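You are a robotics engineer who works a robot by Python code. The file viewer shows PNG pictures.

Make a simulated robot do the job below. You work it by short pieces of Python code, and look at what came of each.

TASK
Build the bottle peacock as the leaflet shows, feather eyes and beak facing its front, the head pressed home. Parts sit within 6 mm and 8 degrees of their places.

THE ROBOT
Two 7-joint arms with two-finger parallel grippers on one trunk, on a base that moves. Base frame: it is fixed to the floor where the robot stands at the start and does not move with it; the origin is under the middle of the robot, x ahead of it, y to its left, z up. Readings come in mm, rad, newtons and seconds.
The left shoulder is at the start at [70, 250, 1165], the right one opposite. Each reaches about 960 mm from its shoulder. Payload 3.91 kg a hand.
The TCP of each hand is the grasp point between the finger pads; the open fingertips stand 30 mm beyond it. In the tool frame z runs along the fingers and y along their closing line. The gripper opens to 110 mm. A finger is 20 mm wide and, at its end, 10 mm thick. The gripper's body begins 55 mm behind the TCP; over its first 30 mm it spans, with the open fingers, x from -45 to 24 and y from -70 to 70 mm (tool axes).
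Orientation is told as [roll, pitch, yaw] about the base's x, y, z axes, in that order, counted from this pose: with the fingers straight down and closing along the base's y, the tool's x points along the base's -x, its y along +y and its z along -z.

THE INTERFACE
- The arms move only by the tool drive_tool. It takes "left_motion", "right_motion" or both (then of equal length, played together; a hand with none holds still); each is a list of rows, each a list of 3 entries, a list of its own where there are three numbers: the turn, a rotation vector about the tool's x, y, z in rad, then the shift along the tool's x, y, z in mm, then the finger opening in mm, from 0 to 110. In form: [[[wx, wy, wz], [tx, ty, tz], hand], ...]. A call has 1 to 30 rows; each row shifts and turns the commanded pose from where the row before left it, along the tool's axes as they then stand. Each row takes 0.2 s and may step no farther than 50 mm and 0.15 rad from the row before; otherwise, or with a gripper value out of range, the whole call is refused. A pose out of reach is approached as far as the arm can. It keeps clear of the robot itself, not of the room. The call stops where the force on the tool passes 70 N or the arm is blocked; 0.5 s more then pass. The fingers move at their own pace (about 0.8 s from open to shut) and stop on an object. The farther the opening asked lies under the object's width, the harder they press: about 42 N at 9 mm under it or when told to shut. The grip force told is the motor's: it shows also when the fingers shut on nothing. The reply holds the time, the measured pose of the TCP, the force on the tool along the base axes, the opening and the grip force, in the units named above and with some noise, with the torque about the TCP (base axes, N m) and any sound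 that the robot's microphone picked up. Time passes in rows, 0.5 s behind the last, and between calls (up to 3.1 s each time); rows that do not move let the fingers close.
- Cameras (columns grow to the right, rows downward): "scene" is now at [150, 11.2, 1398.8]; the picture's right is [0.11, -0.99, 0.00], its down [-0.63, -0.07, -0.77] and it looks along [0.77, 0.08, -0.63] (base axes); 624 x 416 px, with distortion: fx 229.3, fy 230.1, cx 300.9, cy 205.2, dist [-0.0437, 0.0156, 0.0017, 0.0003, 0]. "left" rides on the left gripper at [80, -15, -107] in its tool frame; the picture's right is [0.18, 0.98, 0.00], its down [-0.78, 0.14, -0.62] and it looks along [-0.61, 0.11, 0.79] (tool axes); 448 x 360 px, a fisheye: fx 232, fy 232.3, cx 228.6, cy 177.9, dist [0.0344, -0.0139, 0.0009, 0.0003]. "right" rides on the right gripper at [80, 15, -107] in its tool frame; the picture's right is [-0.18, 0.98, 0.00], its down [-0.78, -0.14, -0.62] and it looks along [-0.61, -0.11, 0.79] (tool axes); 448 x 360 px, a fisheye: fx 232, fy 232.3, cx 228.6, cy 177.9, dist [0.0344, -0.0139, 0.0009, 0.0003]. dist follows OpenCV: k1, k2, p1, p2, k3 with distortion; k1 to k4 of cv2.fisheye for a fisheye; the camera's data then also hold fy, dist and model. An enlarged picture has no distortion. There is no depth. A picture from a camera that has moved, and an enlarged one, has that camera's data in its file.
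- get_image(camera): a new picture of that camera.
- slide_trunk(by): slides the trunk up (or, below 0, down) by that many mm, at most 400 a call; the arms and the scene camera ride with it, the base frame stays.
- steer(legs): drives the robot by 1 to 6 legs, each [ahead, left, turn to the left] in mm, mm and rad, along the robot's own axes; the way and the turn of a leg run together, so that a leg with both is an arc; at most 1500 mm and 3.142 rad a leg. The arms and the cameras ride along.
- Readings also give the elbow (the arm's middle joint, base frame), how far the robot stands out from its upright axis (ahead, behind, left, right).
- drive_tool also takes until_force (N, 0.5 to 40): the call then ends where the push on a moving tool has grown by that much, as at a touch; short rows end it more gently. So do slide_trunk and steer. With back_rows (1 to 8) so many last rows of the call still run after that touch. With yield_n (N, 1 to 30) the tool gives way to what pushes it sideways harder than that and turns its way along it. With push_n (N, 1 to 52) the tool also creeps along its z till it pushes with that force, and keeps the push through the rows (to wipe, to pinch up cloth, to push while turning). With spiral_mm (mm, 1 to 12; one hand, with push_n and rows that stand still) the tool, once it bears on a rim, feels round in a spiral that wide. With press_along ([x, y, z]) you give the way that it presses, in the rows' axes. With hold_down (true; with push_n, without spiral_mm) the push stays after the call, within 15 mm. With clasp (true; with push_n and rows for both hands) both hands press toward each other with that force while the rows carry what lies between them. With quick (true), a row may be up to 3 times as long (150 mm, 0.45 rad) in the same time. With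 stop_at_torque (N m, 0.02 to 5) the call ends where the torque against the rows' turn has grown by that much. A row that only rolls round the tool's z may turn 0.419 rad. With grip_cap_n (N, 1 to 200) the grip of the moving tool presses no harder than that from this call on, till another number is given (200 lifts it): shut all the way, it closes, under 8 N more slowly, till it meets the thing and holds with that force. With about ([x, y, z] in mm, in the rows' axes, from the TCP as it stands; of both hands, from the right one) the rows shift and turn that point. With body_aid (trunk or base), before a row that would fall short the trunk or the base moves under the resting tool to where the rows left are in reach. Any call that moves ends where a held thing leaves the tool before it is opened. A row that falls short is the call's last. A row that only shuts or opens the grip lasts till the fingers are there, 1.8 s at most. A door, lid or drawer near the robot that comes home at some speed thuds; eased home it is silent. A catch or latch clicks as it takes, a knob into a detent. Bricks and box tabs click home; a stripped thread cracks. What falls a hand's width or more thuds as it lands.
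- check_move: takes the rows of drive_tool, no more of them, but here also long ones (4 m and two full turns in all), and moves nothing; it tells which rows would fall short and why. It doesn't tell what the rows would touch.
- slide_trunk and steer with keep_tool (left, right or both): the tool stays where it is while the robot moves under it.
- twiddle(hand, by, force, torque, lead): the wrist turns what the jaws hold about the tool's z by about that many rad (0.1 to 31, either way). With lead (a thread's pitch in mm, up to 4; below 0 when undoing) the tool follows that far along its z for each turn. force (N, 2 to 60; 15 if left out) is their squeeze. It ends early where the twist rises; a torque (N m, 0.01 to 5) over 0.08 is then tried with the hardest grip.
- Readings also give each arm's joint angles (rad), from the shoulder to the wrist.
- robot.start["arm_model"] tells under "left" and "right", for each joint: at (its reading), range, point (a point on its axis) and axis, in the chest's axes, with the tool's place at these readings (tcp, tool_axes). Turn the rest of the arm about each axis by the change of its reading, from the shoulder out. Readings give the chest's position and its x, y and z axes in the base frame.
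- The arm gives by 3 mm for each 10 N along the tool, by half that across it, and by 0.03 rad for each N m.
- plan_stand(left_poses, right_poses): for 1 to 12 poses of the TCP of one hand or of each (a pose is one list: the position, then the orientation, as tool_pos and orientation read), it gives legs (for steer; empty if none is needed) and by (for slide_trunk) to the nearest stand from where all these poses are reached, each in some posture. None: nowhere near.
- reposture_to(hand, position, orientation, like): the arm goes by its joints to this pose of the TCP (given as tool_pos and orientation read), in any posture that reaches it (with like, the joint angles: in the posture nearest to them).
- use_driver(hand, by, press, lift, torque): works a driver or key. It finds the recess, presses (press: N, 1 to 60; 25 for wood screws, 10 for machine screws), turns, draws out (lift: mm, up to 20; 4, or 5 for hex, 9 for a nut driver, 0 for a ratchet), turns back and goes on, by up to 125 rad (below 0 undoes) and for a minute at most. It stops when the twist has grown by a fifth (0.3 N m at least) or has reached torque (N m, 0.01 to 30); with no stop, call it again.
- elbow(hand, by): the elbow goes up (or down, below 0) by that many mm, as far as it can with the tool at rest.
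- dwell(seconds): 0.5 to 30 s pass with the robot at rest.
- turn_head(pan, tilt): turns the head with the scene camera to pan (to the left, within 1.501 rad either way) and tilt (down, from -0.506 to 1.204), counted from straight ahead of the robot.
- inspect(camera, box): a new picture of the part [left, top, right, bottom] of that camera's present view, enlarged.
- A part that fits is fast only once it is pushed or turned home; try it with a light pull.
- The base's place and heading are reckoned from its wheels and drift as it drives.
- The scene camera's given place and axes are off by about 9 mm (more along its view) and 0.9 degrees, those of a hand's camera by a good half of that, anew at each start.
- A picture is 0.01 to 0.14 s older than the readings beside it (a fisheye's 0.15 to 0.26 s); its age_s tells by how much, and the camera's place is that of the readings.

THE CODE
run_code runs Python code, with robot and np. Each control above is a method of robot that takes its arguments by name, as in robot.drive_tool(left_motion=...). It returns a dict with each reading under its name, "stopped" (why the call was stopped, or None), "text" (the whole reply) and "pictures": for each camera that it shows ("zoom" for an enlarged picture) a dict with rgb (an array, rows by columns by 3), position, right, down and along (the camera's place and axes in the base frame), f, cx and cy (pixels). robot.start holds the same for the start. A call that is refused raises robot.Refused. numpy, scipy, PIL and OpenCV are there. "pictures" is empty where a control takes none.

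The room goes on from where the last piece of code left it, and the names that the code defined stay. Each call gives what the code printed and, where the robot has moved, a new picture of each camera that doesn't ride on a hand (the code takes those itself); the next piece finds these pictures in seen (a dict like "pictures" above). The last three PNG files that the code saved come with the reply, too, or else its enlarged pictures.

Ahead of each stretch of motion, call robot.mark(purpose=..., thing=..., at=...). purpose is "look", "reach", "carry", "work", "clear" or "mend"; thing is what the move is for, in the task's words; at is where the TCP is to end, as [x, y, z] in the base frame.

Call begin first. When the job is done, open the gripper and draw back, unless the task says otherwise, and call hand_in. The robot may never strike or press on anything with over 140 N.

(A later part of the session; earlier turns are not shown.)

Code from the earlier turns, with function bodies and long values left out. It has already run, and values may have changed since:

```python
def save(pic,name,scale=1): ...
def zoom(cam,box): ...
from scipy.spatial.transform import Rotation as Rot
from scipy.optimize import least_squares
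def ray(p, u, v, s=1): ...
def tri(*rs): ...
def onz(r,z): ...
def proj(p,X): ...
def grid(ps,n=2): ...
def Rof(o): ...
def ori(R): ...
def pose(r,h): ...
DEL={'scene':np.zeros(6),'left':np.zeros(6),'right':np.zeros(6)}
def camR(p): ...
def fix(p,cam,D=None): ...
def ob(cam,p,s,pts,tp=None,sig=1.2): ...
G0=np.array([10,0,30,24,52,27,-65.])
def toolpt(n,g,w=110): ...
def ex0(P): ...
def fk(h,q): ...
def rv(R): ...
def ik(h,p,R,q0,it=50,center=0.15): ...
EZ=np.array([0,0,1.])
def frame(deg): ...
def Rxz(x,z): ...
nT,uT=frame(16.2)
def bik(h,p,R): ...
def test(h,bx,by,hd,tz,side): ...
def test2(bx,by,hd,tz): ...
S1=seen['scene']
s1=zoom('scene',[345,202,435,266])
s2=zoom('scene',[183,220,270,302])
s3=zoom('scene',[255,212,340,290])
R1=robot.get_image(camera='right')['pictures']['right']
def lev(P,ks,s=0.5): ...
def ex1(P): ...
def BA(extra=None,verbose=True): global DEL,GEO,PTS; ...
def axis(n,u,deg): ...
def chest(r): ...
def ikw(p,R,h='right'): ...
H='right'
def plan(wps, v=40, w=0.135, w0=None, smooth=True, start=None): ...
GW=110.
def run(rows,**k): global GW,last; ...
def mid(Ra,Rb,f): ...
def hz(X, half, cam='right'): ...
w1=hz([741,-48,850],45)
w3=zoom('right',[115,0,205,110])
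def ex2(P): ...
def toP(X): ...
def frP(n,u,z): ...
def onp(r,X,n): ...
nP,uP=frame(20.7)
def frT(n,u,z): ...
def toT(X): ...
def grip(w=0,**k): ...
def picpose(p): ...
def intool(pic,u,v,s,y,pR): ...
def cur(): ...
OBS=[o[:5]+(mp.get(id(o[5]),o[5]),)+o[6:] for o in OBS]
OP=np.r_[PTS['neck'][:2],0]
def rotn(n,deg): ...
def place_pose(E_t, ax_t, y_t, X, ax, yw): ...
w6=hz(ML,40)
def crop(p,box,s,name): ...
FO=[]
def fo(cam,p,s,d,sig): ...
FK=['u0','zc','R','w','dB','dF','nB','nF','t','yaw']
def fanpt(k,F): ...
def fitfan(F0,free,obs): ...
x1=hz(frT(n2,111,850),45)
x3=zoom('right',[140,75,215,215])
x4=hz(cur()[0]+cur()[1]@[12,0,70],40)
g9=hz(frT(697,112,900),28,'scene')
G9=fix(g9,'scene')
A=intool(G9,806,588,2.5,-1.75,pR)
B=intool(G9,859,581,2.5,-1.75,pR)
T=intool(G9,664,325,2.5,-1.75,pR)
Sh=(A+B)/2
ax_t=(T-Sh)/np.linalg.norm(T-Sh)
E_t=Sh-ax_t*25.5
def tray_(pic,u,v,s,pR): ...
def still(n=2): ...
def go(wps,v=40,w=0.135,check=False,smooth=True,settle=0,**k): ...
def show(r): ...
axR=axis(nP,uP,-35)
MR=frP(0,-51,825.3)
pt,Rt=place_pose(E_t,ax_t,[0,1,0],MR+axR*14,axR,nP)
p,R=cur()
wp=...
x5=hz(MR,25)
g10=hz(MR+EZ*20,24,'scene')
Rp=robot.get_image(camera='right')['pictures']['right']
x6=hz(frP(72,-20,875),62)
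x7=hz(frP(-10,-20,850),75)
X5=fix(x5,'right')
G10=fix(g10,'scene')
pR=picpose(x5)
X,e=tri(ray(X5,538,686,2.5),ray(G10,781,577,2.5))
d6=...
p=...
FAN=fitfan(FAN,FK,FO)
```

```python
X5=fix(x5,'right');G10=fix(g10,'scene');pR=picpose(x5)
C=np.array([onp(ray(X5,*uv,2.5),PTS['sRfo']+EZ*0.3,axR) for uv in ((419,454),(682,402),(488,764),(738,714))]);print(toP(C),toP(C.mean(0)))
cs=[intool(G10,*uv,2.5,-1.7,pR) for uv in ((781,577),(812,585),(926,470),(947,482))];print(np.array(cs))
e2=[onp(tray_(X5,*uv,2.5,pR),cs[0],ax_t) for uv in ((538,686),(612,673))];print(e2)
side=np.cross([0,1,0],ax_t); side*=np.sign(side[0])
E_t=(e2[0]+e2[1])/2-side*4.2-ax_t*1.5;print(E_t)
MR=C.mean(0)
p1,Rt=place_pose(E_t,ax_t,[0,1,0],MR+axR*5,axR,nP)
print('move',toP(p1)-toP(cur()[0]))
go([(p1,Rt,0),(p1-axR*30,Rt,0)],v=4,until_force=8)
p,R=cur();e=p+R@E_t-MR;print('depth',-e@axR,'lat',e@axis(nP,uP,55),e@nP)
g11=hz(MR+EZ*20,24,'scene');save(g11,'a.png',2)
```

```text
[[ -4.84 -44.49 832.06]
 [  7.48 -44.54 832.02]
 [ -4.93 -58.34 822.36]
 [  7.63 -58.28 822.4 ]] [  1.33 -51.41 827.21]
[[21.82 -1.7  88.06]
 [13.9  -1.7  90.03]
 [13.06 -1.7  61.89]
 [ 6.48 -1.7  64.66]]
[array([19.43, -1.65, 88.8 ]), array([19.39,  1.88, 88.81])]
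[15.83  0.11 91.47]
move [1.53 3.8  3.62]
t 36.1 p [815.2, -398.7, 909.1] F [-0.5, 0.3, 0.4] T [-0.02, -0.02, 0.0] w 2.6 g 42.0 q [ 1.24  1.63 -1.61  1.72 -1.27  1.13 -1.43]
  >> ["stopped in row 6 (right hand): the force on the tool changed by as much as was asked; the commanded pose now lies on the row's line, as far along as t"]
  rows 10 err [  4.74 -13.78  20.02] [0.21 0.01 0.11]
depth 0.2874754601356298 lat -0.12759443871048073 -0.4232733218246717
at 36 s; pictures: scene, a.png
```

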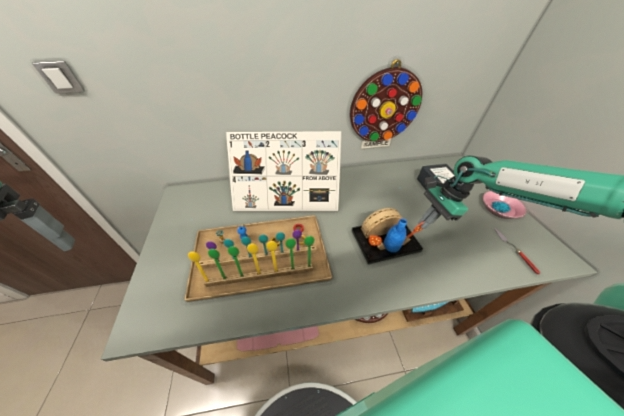

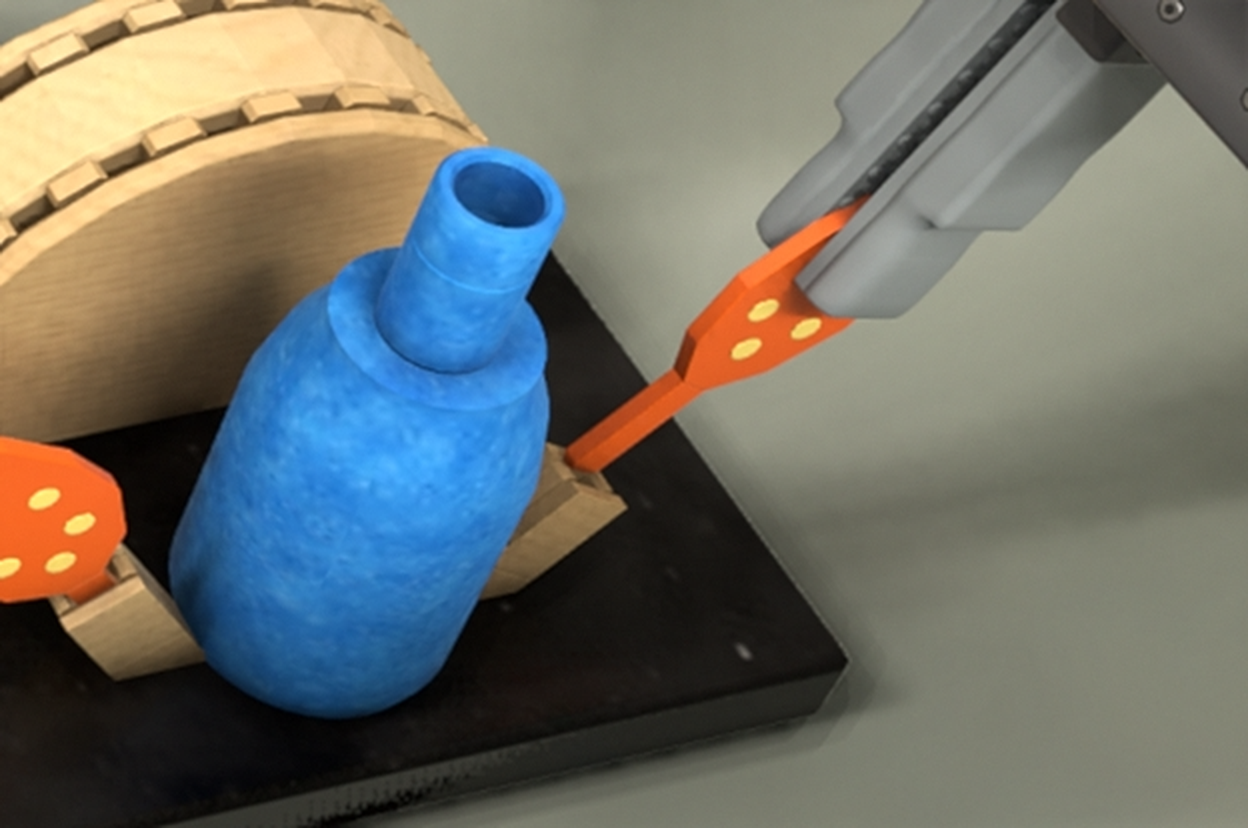

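```python
x8=hz(MR,20);save(x8,'a.png',2.5);g12=hz(MR,10,'scene');save(g12,'b.png',2)
X8=fix(x8,'right');pR8=picpose(x8)
print(proj(X8,C)*2.5, proj(X8,[pR8[0]+pR8[1]@e for e in e2])*2.5)
```

```text
[[395.36 450.67]
 [656.89 402.87]
 [460.58 749.31]
 [709.31 703.27]] [[497.25 532.  ]
 [571.25 519.  ]]
at 36 s; pictures: a.png, b.png
```

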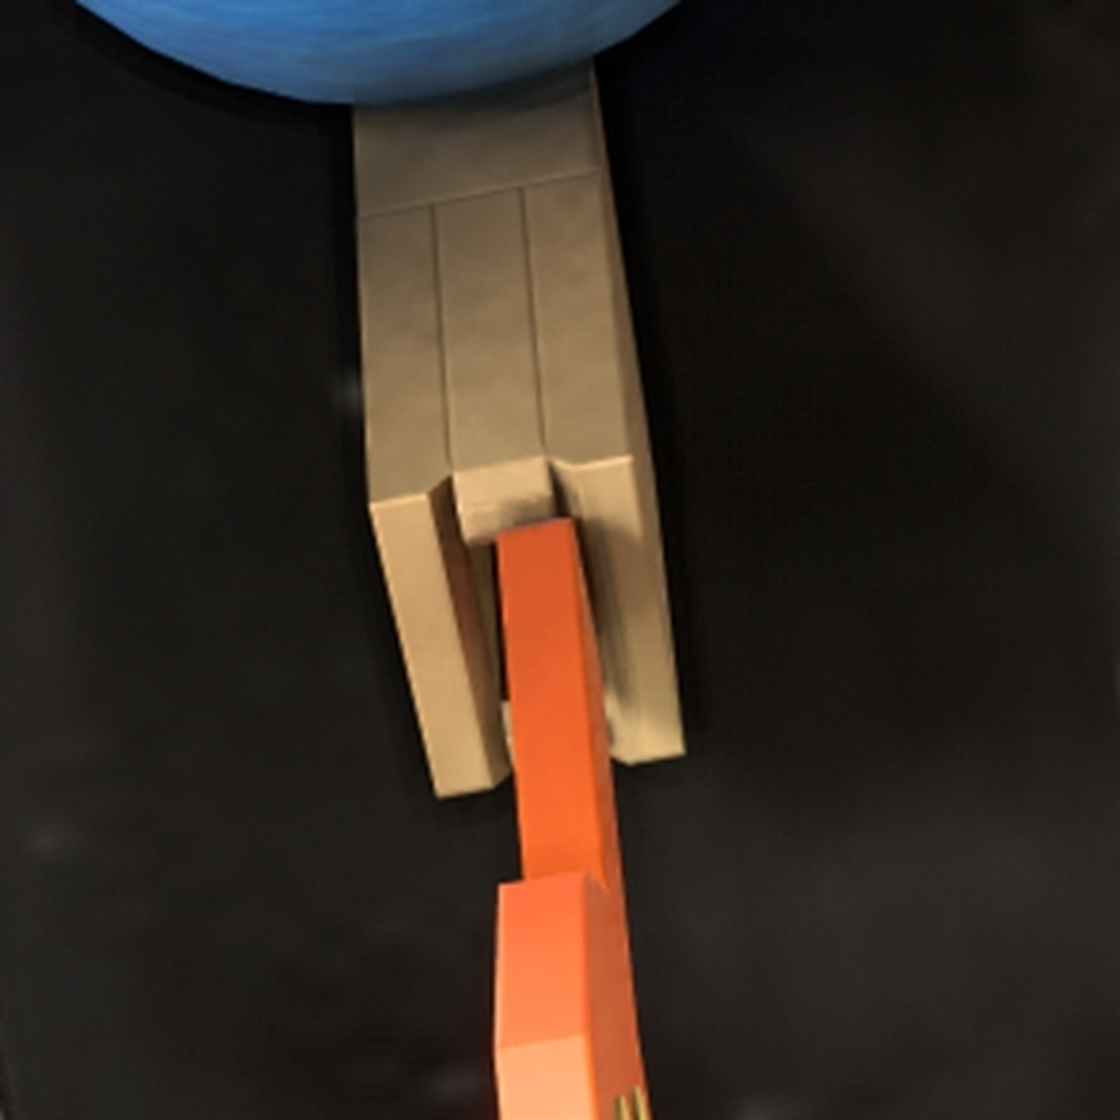

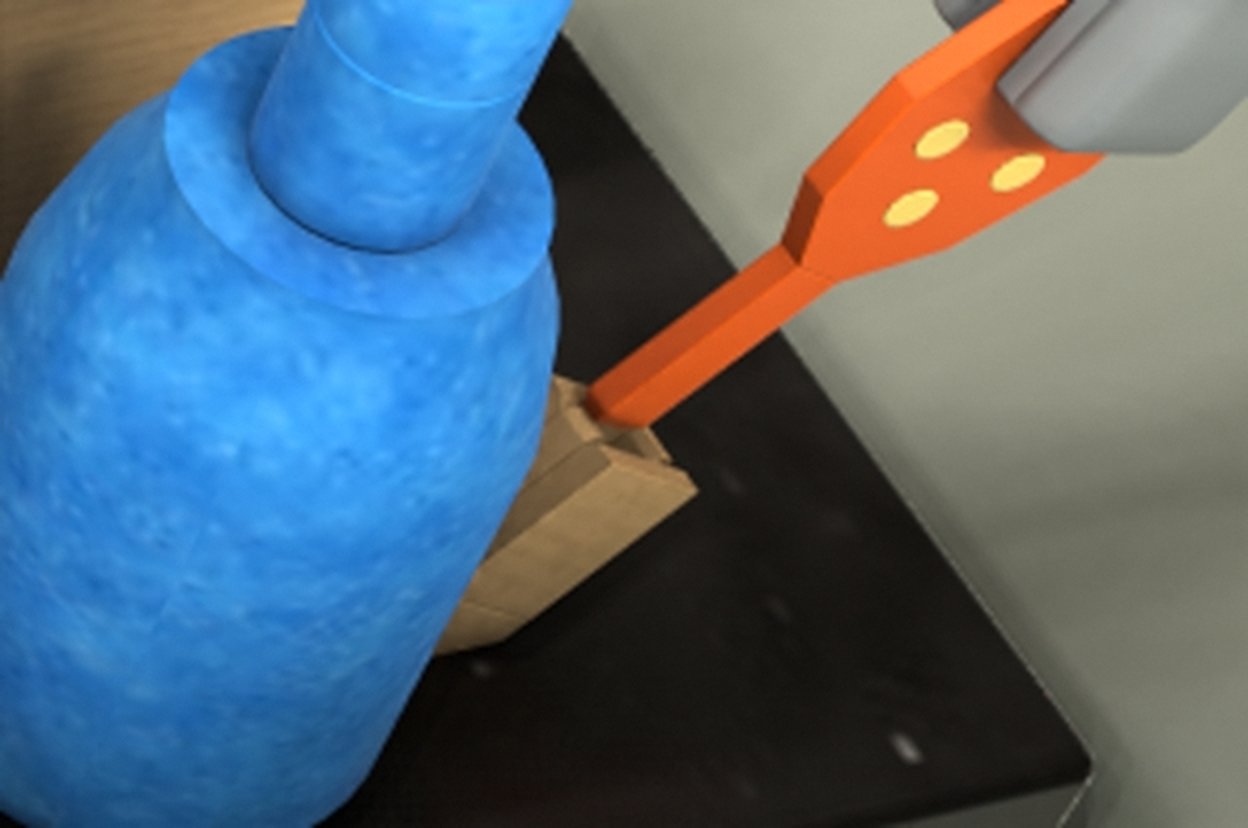

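```python
print('dFR',toP(onz(ray(fix(g10,'scene'),949,813,2.5),799.2)),toP(onz(ray(fix(g11,'scene'),742,651,2),799.2)),toP(onz(ray(fix(g12,'scene'),906,747,2),799.2)),toP(onz(ray(fix(s1,'scene'),980,592,2),799.2)))
print(x8['position'],x8['age_s'],x5['age_s'],g12['position'],g10['position'],s1['position'])
last=robot.dwell(seconds=1.0);show(last)
x9=hz(MR,20);save(x9,'a.png',2.5)
print(x9['position'],np.degrees(rv(camR(x9)@camR(x8).T)),x9['cx'],x8['cx'],x9['cy'],x8['cy'])
print(proj(fix(x9,'right'),C)*2.5)
```

```text
dFR [-29.03 -77.73 799.2 ] [-29.21 -77.6  799.2 ] [-29.18 -77.96 799.2 ] [-29.12 -77.77 799.2 ]
[ 812.  -353.1 1035.5] 0.204 0.208 [ 288.6  -79.1 1448.4] [ 288.7  -79.  1448.5] [ 288.8  -76.7 1446.8]
t 37.1 p [815.0, -398.8, 909.0] F [-0.1, 0.1, 0.0] T [-0.01, 0.02, 0.02] w 2.6 g 41.8 q [ 1.24  1.63 -1.61  1.72 -1.27  1.13 -1.44]
[ 811.9 -353.3 1035.5] [ 0.04  0.05 -0.02] 212.8 212.8 841.8 841.8
[[401.31 451.03]
 [662.85 403.15]
 [466.33 749.83]
 [715.09 703.72]]
at 37 s; pictures: scene, a.png
```

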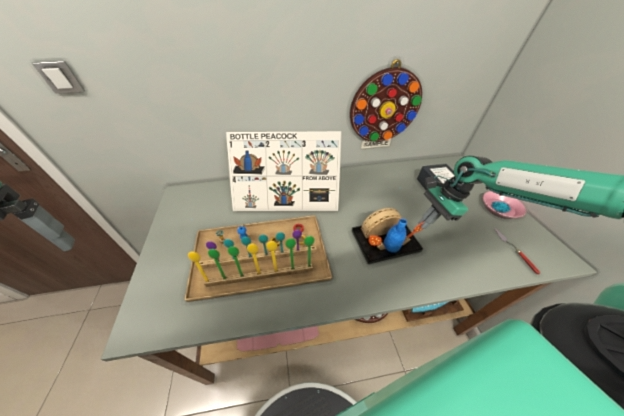

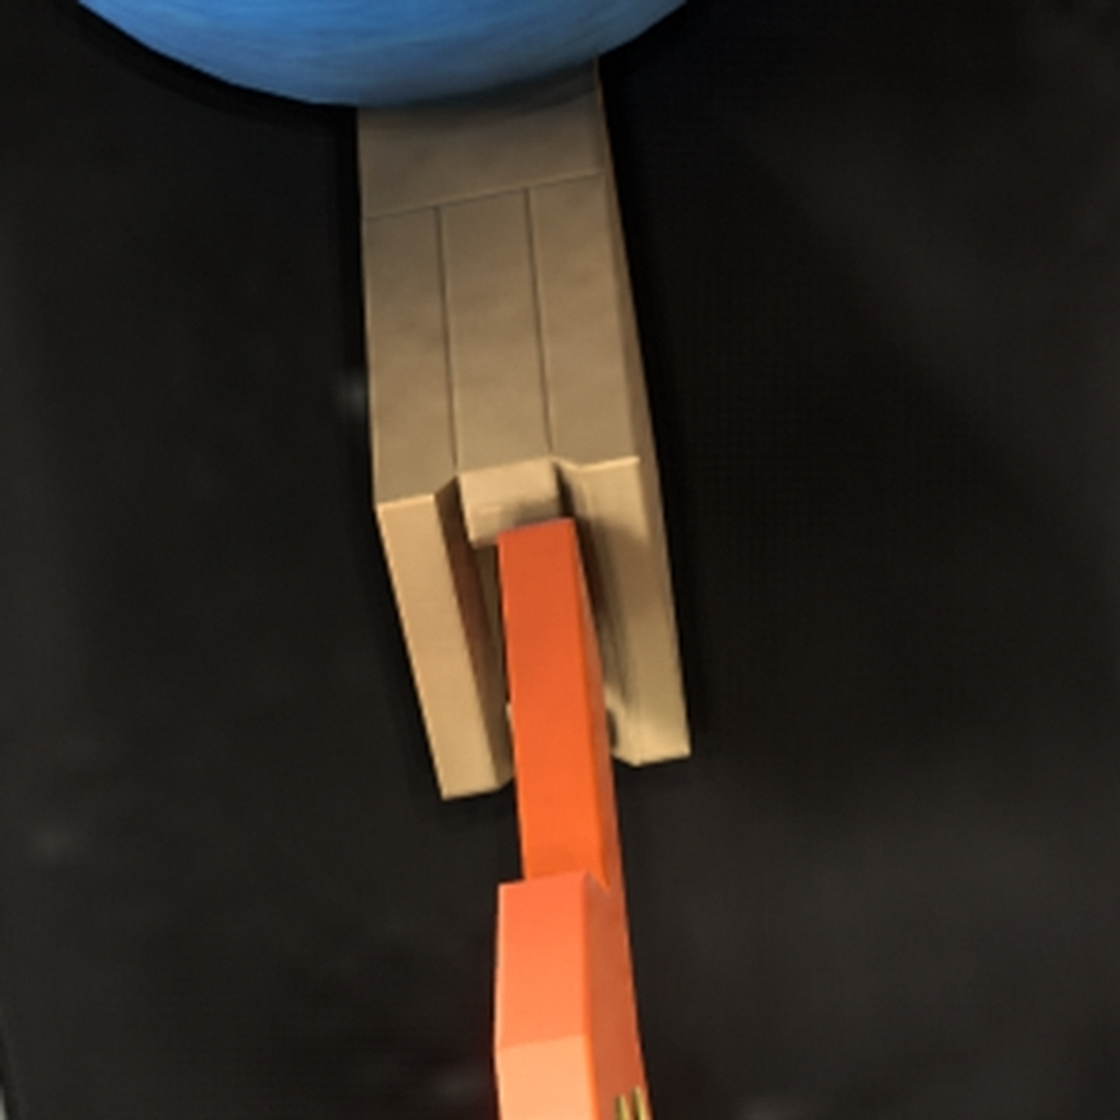

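```python
y6=hz(frP(72,-20,875),62);save(y6,'a.png',2.5)
y7=hz(frP(10,-55,815),50);save(y7,'b.png',2.5)
g13=zoom('scene',[360,200,430,250]);save(g13,'c.png',2.5)
```

```text
at 37 s; pictures: a.png, b.png, c.png
```

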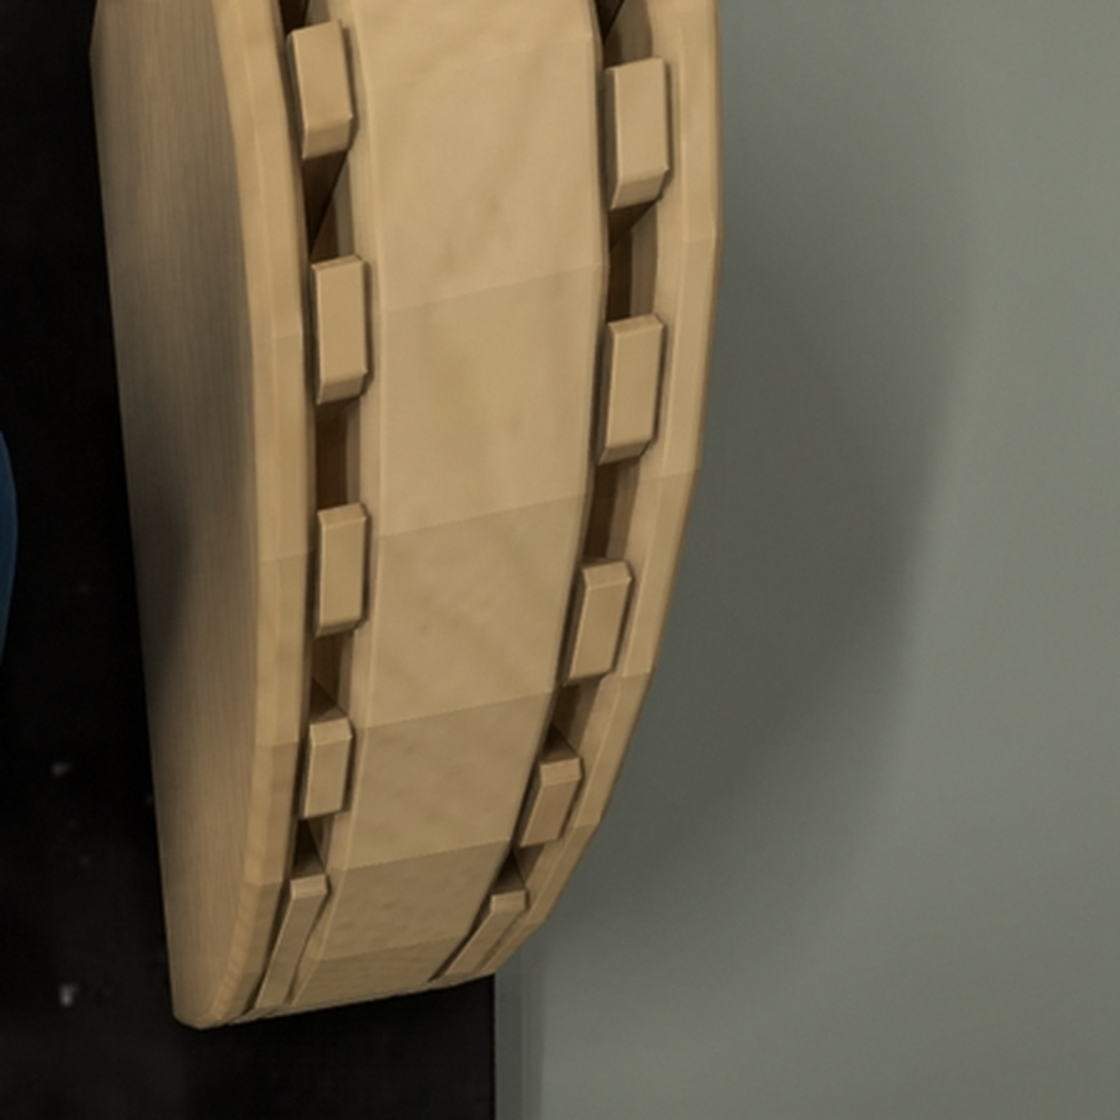

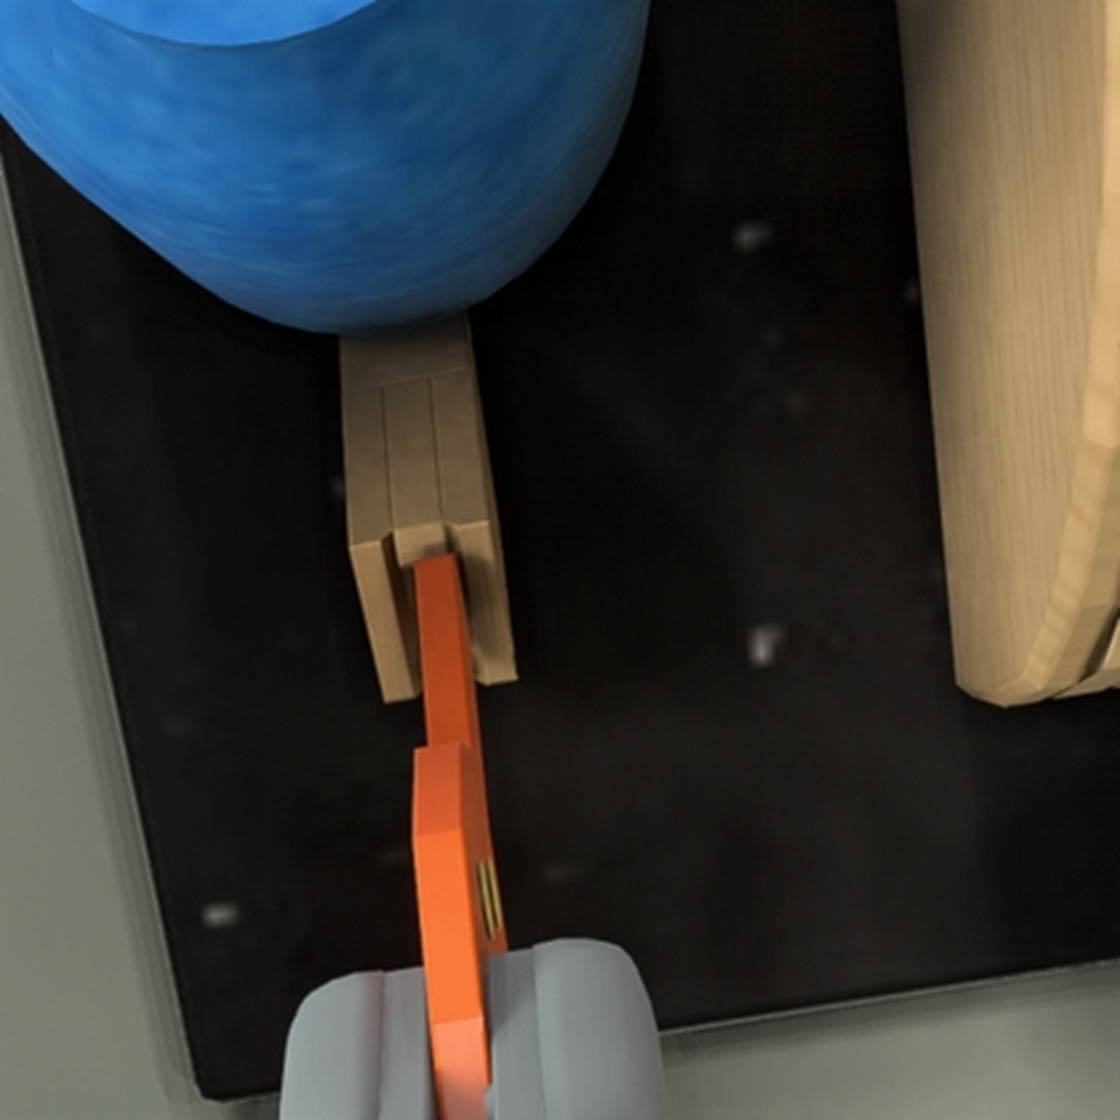

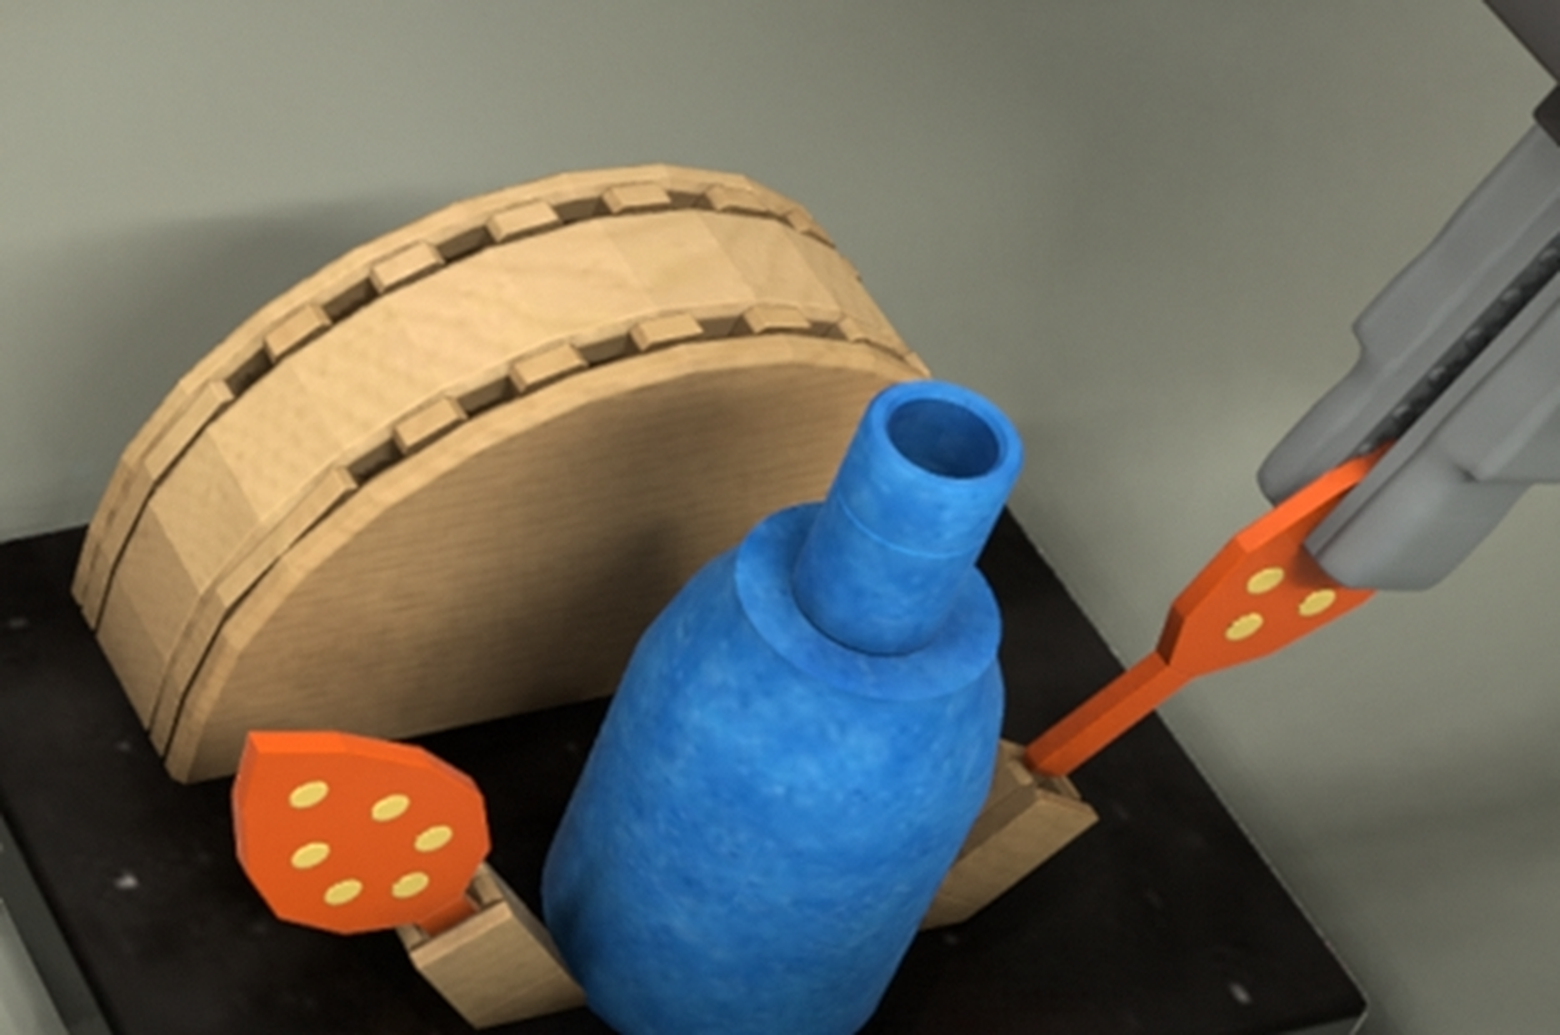

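```python
key=lambda p:tuple(np.round(p['position'],1))
UNS=[key(p) for p in (w1,w6,x1,x5)]
dy={'F2lf':(292,34),'F2lb':(340,21),'F2rf':(305,134),'F2rb':(354,120),'F3lf':(315,266),'F3lb':(364,256),'F3rf':(321,385),'F3rb':(367,373),'F4lf':(322,518),'F4lb':(367,511),'F4rf':(319,627),'F4rb':(363,618),'F5lf':(309,739),'F5lb':(351,735),'F5rf':(303,817),'F5rb':(342,810),'F6lf':(291,896),'F6lb':(327,893),
'B3lf':(615,68),'B3lb':(665,57),'B3rf':(619,186),'B3rb':(669,168),'B4lf':(613,335),'B4lb':(663,323),'B4rf':(607,449),'B4rb':(654,437),'B5lf':(587,582),'B5lb':(632,577),'B5rf':(570,681),'B5rb':(612,671),'B6lf':(541,783),'B6lb':(581,779),'B6rf':(523,848),'B6rb':(560,841),'B7lf':(493,913),'B7lb':(528,910)}
FO=[o for o in FO if not(o[0]=='right' and key(o[1])==key(x5))]
fo('right',y6,2.5,dy,0.2)
ob('right',y6,2.5,{'f'+k:v for k,v in dy.items()},None,1.2)
ob('right',y7,2.5,{'dFR':(219,915),'sRfo':(385,703),'sRfi':(350,547),'dR2':(338,487)},None,1.2)
ob('scene',g13,2.5,{'dFR':(1240,992),'sRfo':(1099,818),'sRfi':(1036,793),'dML':(126,881),'neck':(944,430),'dR2':(951,939)})
def BA(extra=None,verbose=True):
    global DEL,GEO,PTS,GOFF
    names=sorted({o[4] for o in OBS if o[5] is None})
    names=[n for n in names if len({(o[0],key(o[1])) if o[0]!='scene' else (o[0],round(o[1]['position'][0]/50)) for o in OBS if o[4]==n})>1]
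    O=[o for o in OBS if o[5] is not None or o[4] in names]
    init={n:tri(*[ray(fix(o[1],o[0]),o[2],o[3]) for o in O if o[4]==n])[0] for n in names}
    cams=['scene','left','right'];nu=len(UNS);b=25+6*nu
    x0=np.concatenate([DEL[c] for c in cams]+[G0,np.zeros(6*nu)]+[init[n] for n in names])
    Ms=[];os_=[];dls=[];ws=[]
    for cam,p,u,v,n,tp,sig in O:
        o,d=ray(p,u,v); dl=np.linalg.solve(np.stack([p['right'],p['down'],p['along']],1),d)
        Ms.append(camR(p));os_.append(o);dls.append(dl/dl[2]);ws.append(p['f']/sig)
    Ms,os_,dls,ws=map(np.array,(Ms,os_,dls,ws)); ci=np.array([cams.index(o[0]) for o in O])
    gi=np.array([UNS.index(key(o[1])) if (o[0]=='right' and o[5] is None and key(o[1]) in UNS) else nu for o in O])
    pi=np.array([names.index(o[4]) if o[5] is None else 0 for o in O]); ti=[i for i,o in enumerate(O) if o[5] is not None]
    def un(x): return {c:x[6*i:6*i+6] for i,c in enumerate(cams)},x[18:25],{n:x[b+3*i:b+3+3*i] for i,n in enumerate(names)}
    def res(x):
        D,g,P=un(x); DD=x[:18].reshape(3,6); GO=np.vstack([x[25:b].reshape(-1,6),np.zeros(6)]); DA=DD[ci]+GO[gi]; RD=Rot.from_rotvec(DA[:,:3]).as_matrix()
        X=x[b:].reshape(-1,3)[pi]
        for i in ti: X[i]=O[i][5][0]+O[i][5][1]@toolpt(O[i][4],g)
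        c=np.einsum('nji,nj->ni',RD,np.einsum('nji,nj->ni',Ms,X-os_)-DA[:,3:])
        r=((c[:,:2]/c[:,2:]-dls[:,:2])*ws[:,None]).ravel()
        r=np.sign(r)*np.sqrt(8*(np.sqrt(1+r**2/4)-1))
        r=list(r)+list(D['scene']/[.01,.01,.01,7,7,14])+list(D['left']/[.006,.006,.006,4,4,9])+list(D['right']/[.006,.006,.006,4,4,9])
        r+=list((g-G0)/[1,.7,.4,2,10,10,10])+list((GO[:-1]/[.002,.002,.002,1.2,1.2,1.2]).ravel())
        if extra: r+=list(extra(P))
        return np.array(r)
    s=least_squares(res,x0,x_scale='jac')
    DEL,GEO,PTS=un(s.x);GOFF=s.x[25:b].reshape(-1,6)
    r=s.fun[:2*len(O)].reshape(-1,2)
    if verbose:
        C=np.sqrt(np.diag(np.linalg.inv(s.jac.T@s.jac)))
        for i,c in enumerate(cams): print(c,np.degrees(DEL[c][:3]),DEL[c][3:],'+-',np.degrees(C[6*i:6*i+3]),C[6*i+3:6*i+6])
        print('geo',GEO,'rms',np.sqrt((r**2).mean()));print(GOFF*[57.3,57.3,57.3,1,1,1])
        print([(o[0],o[4],e.round(1).tolist()) for o,e in zip(O,r) if np.abs(e).max()>2])
    return s
OBS=[o for o in OBS if not(o[4]=='cf' and o[0]=='right' and key(o[1])==key(R1))]
s=BA(ex2)
def fix(p,cam,D=None):
    d=(D or DEL)[cam].copy(); M=camR(p); q=dict(p)
    if cam=='right' and key(p) in UNS: d=d+GOFF[UNS.index(key(p))]
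    q['position']=p['position']+M@d[3:]
    M=M@Rot.from_rotvec(d[:3]).as_matrix()
    q['right'],q['down'],q['along']=M.T
    return q
for k in ('dFL','dML','dFR','neck','sLbo','sRfo','sRfi'): print(k,toP(PTS[k]))
FAN=fitfan(FAN,FK,FO)
X9=fix(x9,'right');pR=picpose(x9)
C=np.array([onp(ray(X9,*uv,2.5),(PTS['sRfo']+PTS['sRfi'])/2,axR) for uv in ((376,504),(638,456),(442,799),(690,754))]);print(toP(C),toP(C.mean(0)))
G13=fix(g13,'scene')
cs=[intool(G13,*uv,2.5,-1.7,pR) for uv in ((1036,768),(1064,774),(1168,665),(1192,678))];print(np.array(cs))
e2=[onp(tray_(X9,*uv,2.5,pR),cs[0],ax_t) for uv in ((498,533),(571,518))];print(e2)
```

```text
scene [ 0.31 -0.12  0.87] [ -7.71 -13.97  10.89] +- [0.03 0.03 0.02] [0.26 0.36 0.3 ]
left [-0.11 -0.28 -0.24] [-1.04 -2.28 11.7 ] +- [0.05 0.04 0.05] [0.13 0.24 0.37]
right [-0.47 -0.24  0.18] [-3.5   1.5  -5.27] +- [0.04 0.03 0.03] [0.12 0.24 0.37]
geo [  9.74   0.94  31.02  23.26  45.92  25.23 -63.05] rms 0.5341114514879853
[[-0.04 -0.04  0.04 -0.18 -0.32  0.68]
 [-0.   -0.04  0.08 -0.22  1.66 -1.68]
 [-0.02 -0.06 -0.03 -0.45  0.77  1.68]
 [-0.05 -0.04  0.01 -0.99  2.01  0.48]]
[('right', 'r1L', [-0.1, 2.3])]
dFL [-18.8   93.23 800.13]
dML [ 33.59  85.66 800.24]
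dFR [-30.17 -79.47 800.16]
neck [ -0.62   0.36 929.15]
sLbo [  6.66  58.78 821.31]
sRfo [ -6.62 -60.15 823.1 ]
sRfi [ -6.31 -46.26 833.39]
{'u0': (-0.53, 0.08), 'zc': (817.11, 0.49), 'R': (70.83, 0.45), 'w': (11.09, 0.08), 'dB': (16.69, 0.11), 'dF': (16.68, 0.11), 'nB': (85.8, 0.06), 'nF': (57.77, 0.05), 't': (4.53, 0.06), 'yaw': (20.68, 0.06)} rms 1.249317738179532
[[ -6.51 -46.29 833.08]
 [  5.88 -46.35 833.04]
 [ -6.67 -60.15 823.38]
 [  5.88 -60.14 823.39]] [ -0.36 -53.23 828.22]
[[19.94 -1.7  86.59]
 [12.72 -1.7  88.16]
 [12.45 -1.7  60.83]
 [ 4.76 -1.7  63.96]]
[array([20.4 , -1.62, 86.45]), array([20.46,  1.85, 86.43])]
at 37 s; pictures: none, as the robot has not moved
```

```python
OP=OP+nP*(-0.4)+uP*(-0.5)
FAN['nB']+=0.4;FAN['nF']+=0.4;FAN['u0']+=0.5
E_t=(e2[0]+e2[1])/2-side*4.2-ax_t*1.5;print(E_t)
MR=C.mean(0)
def rel(M,ax,E):
    p,R=cur();e=p+R@E-M;t=np.cross(nP,ax);t*=np.sign(t@uP);return np.array([-e@ax,e@t,e@nP])
print('depth,lat,n',rel(MR,axR,E_t))
p1,Rt=place_pose(E_t,ax_t,[0,1,0],MR+axR*2.5,axR,nP)
robot.mark(purpose='mend',thing='second wing',at=(p1-axR*23).tolist())
go([(p1,Rt,0,2.5),(p1-axR*28,Rt,0)],v=4,until_force=8)
print('depth,lat,n',rel(MR,axR,E_t))
g11=hz(MR+EZ*20,24,'scene');save(g11,'a.png',2)
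```

```text
[16.85  0.12 89.11]
depth,lat,n [0.23 2.5  0.99]
t 39.5 p [807.7, -385.6, 888.6] F [1.7, -2.6, 2.9] T [-0.1, -0.07, -0.01] w 2.6 g 42.1 q [ 1.2   1.6  -1.62  1.74 -1.3   1.08 -1.4 ]
  rows 10 err [-0.13 -0.35  1.36] [-0.39 -0.34  0.13]
depth,lat,n [24.13 -0.21 -0.09]
at 39 s; pictures: scene, a.png
```

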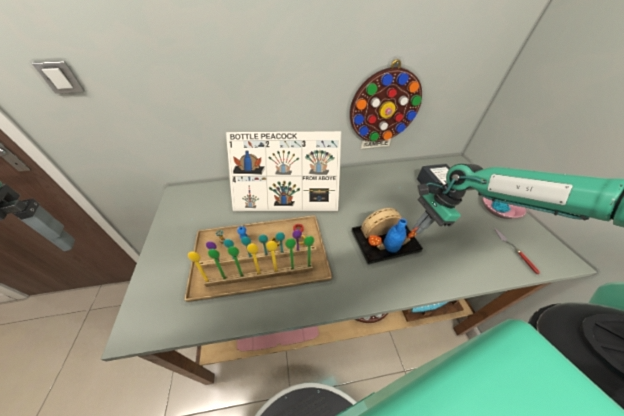

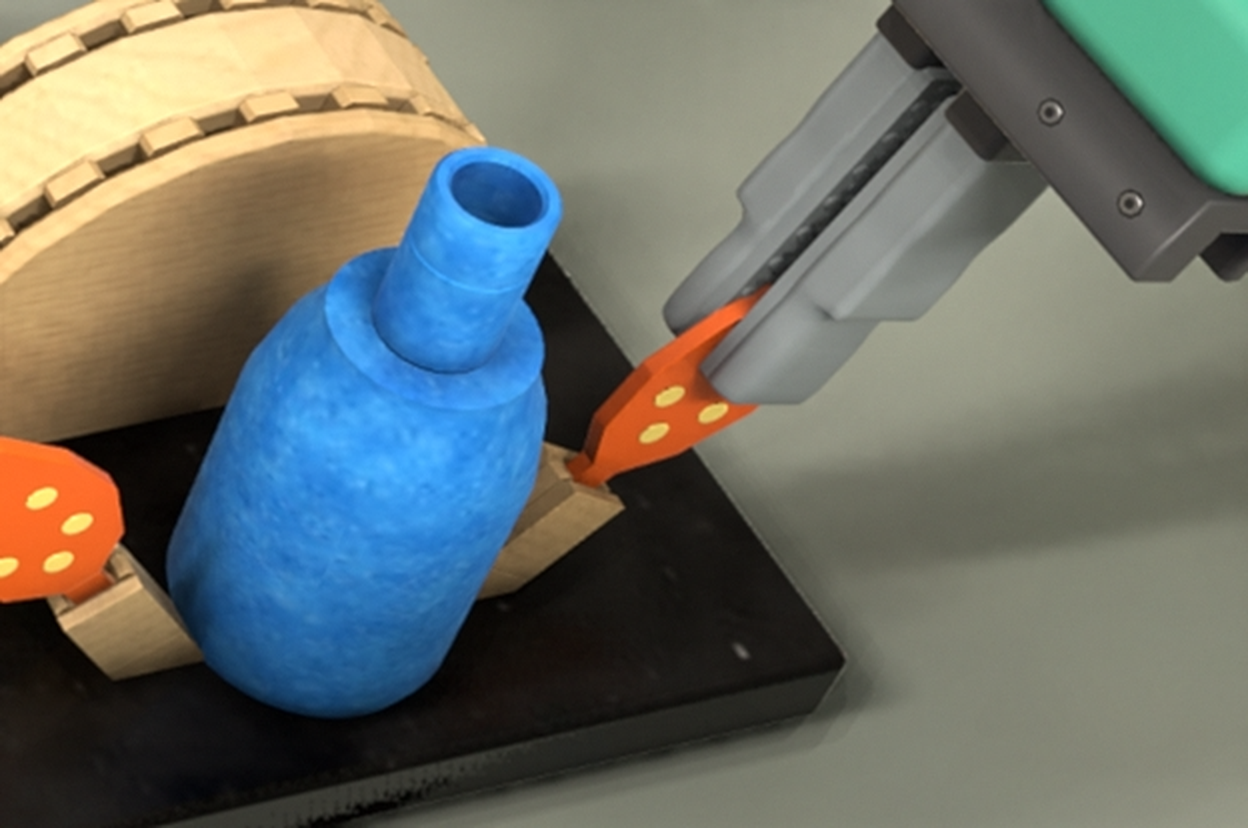

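```python
nT,uT=frame(16.0)
for k in ('L1','L2','L3','L4','L5','L6','L7','S4','S5','S6','r1L','r1R','r2R','red','hole','beak','cf','cb','lf6'): print(k,toT(PTS[k]))
S3=fix(s3,'scene');S2=fix(s2,'scene');W3=fix(w3,'right')
nL=toT(PTS['L6'])[0]
for uv in ((556,276),(501,330),(612,328),(563,384),(549,385),(577,383),(563,602),(592,600)): print('L6',uv,toT(onp(ray(S3,*uv,2),frT(nL+(4 if uv[1]<380 else 0 if uv[1]<400 else -6),0,0),nT)))
for uv in ((447,209),(395,257),(498,255),(453,307),(466,425)): print('S5',uv,toT(onp(ray(S3,*uv,2),frT(699 if uv[1]<300 else 696 if uv[1]<400 else 693.5,0,0),nT)))
print('eyeL7',toT(onp(ray(W3,492,859,2.5),frT(0,toT(PTS['L7'])[1],0),uT)),'eyeL6',toT(onp(ray(W3,329,240,2.5),frT(0,toT(PTS['L6'])[1],0),uT)))
X1=fix(x1,'right')
for uv,z in (((445,181),807),((614,145),807)): print(uv,toT(onz(ray(X1,*uv,2.5),z)))
X3=fix(x3,'right')
for uv in ((555,247),(578,243),(541,790),(570,765)): print('L1 stem',toT(onp(ray(X3,*uv,2.5),frT(0,toT(PTS['L1'])[1]+4.3,0),uT)))
print('rack foot',toT(onp(ray(X3,516,137,2.5),PTS['r1L'],uT)),toT(onp(ray(X3,606,121,2.5),PTS['r1L'],uT)))
print('leaflet',toT(onp(ray(fix(S1,'scene'),341,131),frT(0,-345,0),uT)),toT(onz(ray(fix(S1,'scene'),339,211),781)))
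```

```text
L1 [635.53  87.34 903.99]
L2 [636.1   35.5  904.21]
L3 [636.2  -16.43 904.24]
L4 [636.72 -68.4  904.15]
L5 [ 636.41 -120.65  904.16]
L6 [ 636.95 -172.71  904.22]
L7 [ 637.15 -224.53  904.17]
S4 [696.32 -94.78 862.66]
S5 [ 695.32 -146.57  864.83]
S6 [ 693.09 -197.95  868.6 ]
r1L [623.83  97.12 806.84]
r1R [ 623.78 -234.03  807.14]
r2R [ 688.63 -259.74  807.27]
red [ 796.24 -214.48  795.52]
hole [784.96 -17.6  842.87]
beak [815.41 -17.34 828.91]
cf [775.33  56.97 834.21]
cb [794.21  57.35 834.37]
lf6 [ 889.42 -243.55  789.68]
L6 (556, 276) [ 640.95 -173.15  947.81]
L6 (501, 330) [ 640.95 -158.02  927.73]
L6 (612, 328) [ 640.95 -186.82  921.99]
L6 (563, 384) [ 636.95 -172.76  905.36]
L6 (549, 385) [ 636.95 -169.06  905.79]
L6 (577, 383) [ 636.95 -176.48  904.94]
L6 (563, 602) [ 630.95 -167.95  802.12]
L6 (592, 600) [ 630.95 -176.48  800.82]
S5 (447, 209) [ 699.   -147.86  906.39]
S5 (395, 257) [ 699.   -131.59  887.51]
S5 (498, 255) [ 699.   -160.83  882.12]
S5 (453, 307) [ 696.   -146.23  864.01]
S5 (466, 425) [ 693.5  -145.82  805.42]
eyeL7 [ 638.03 -224.53  925.14] eyeL6 [ 637.78 -172.71  925.06]
(445, 181) [687.96 123.22 807.  ]
(614, 145) [702.64 123.3  807.  ]
L1 stem [629.63  91.64 805.37]
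L1 stem [633.19  91.64 805.47]
L1 stem [636.14  91.64 904.9 ]
L1 stem [639.39  91.64 901.95]
rack foot [623.86  97.12 784.51] [638.19  97.12 785.05]
leaflet [ 838.71 -345.   1138.41] [ 862.38 -385.33  781.  ]
at 39 s; pictures: none, as the robot has not moved
```

```python
robot.mark(purpose='clear',thing='second wing',at=(cur()[0]+axR*45).tolist())
p,R=cur()
run([[[0,0,0],[0,0,0],18]])
RV=Rxz(uT,-EZ)
UL={i:-68.5+52*(4-i) for i in range(1,8)};US={i:61.5-52*(i-1) for i in range(1,7)}
pg=frT(630.3,UL[7],931.5)
robot.mark(purpose='reach',thing='green feather',at=pg.tolist())
wp=[(p+axR*35+EZ*10,R,20,22),(frP(-10,-90,1000),mid(R,RV,.3),28,35),(frT(635,-290,1022),RV,38),(pg+EZ*70,RV,38,30),(pg+EZ*15,RV,38,20),(pg,RV,34,10)]
go(wp,check=True)
go(wp,settle=2)
a1=hz(cur()[0]+EZ*-40,60);b1=hz(pg-EZ*30,30,'scene');save(a1,'a.png',2);save(b1,'b.png',2)
```

```text
t 40.9 p [808.2, -385.4, 888.4] F [0.3, 0.1, 0.4] T [0.03, 0.02, 0.02] w 17.7 g 0.0 q [ 1.2   1.6  -1.62  1.74 -1.3   1.08 -1.4 ]
20 every row is in reach
t 46.7 p [667.1, -42.9, 932.7] F [0.0, -0.3, -0.3] T [0.01, -0.01, 0.02] w 34.2 g 0.1 q [ 1.29  0.86 -1.52  2.09 -1.82  1.51 -0.09]
  rows 22 err [-2.15  0.23  0.87] [0.36 0.16 0.14]
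at 47 s; pictures: scene, a.png, b.png
```

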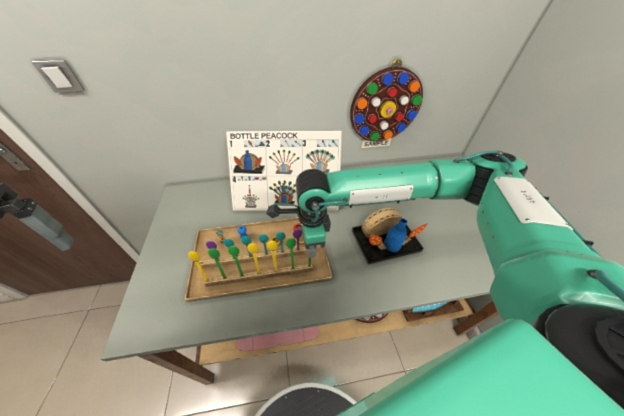

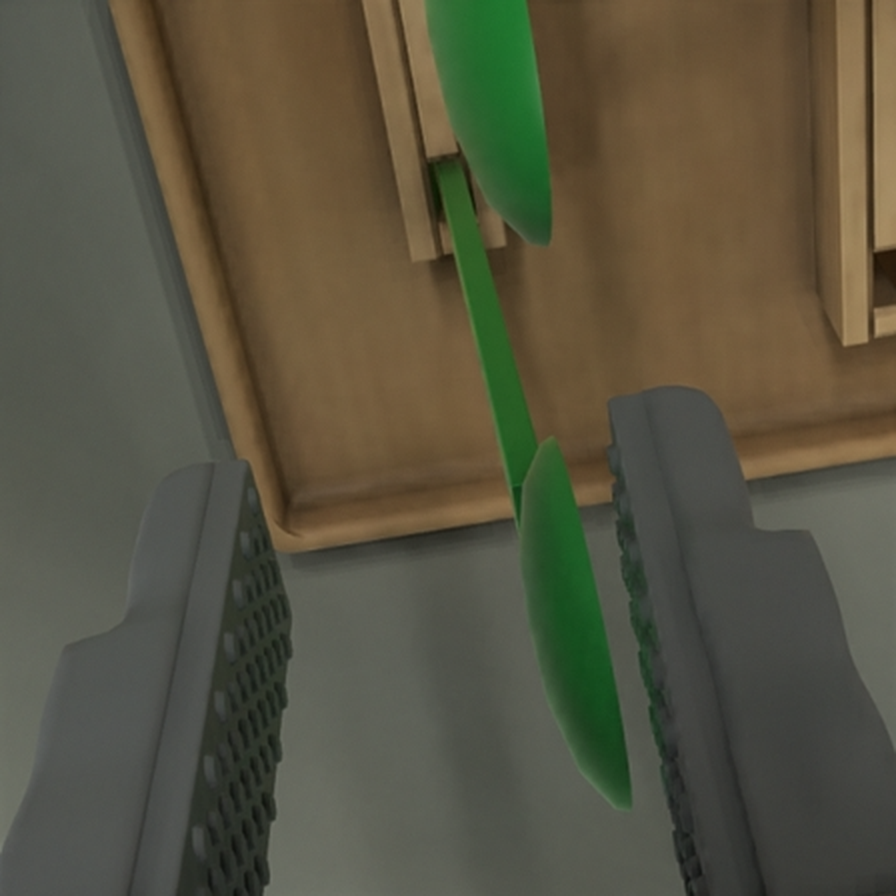

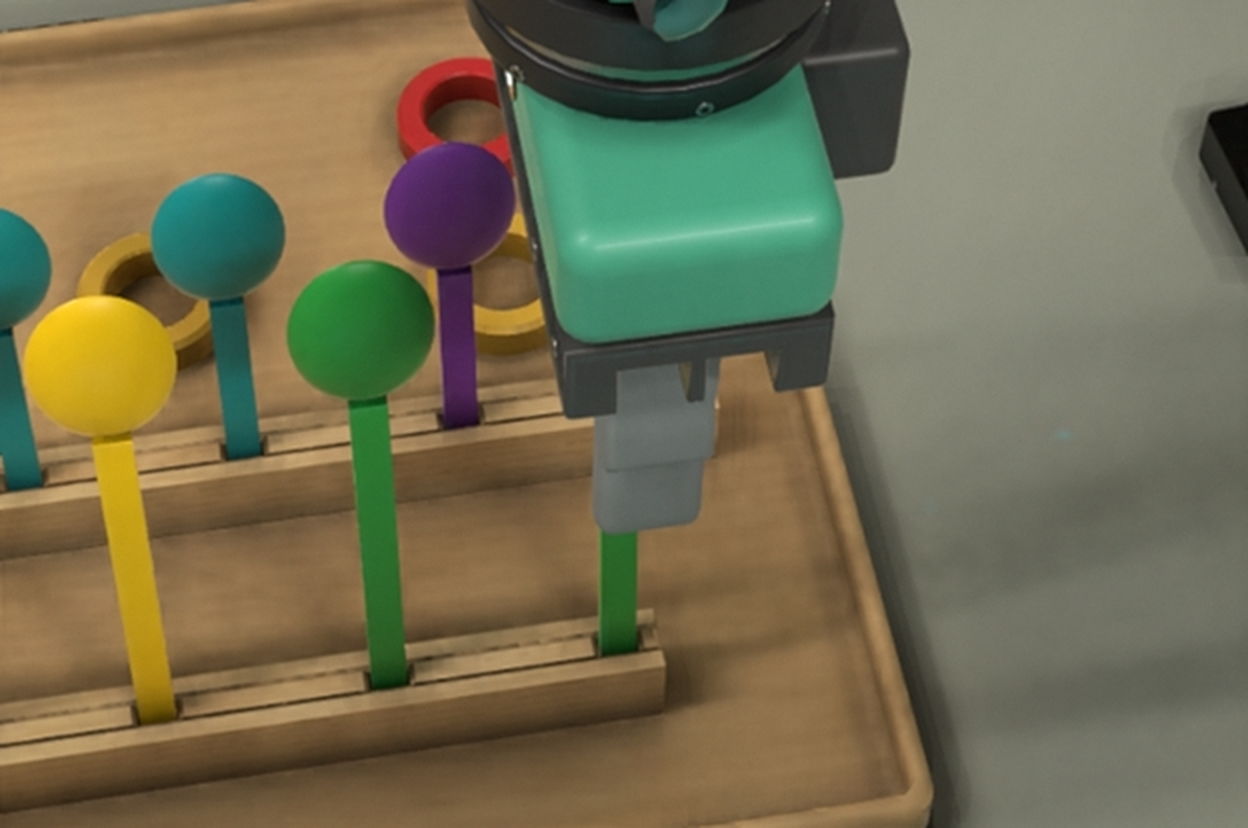

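```python
print(toT(cur()[0]))
grip(0);print(toT(cur()[0]))
a2=hz(cur()[0]+EZ*-40,60);save(a2,'a.png',2)
last=robot.dwell(seconds=0.5);print(toT(cur()[0]));show(last)
```

```text
[ 628.3  -223.69  932.37]
t 47.6 p [667.6, -42.7, 933.1] F [2.1, 1.0, 0.3] T [0.01, -0.14, 0.01] w 4.6 g 42.0 q [ 1.29  0.86 -1.52  2.09 -1.82  1.51 -0.08]
[ 628.04 -224.84  931.72]
[ 628.1  -224.85  931.72]
t 48.1 p [667.6, -42.7, 933.1] F [1.4, -1.0, 0.5] T [0.04, -0.19, 0.02] w 4.6 g 42.7 q [ 1.29  0.86 -1.52  2.09 -1.82  1.51 -0.08]
at 48 s; pictures: scene, a.png
```

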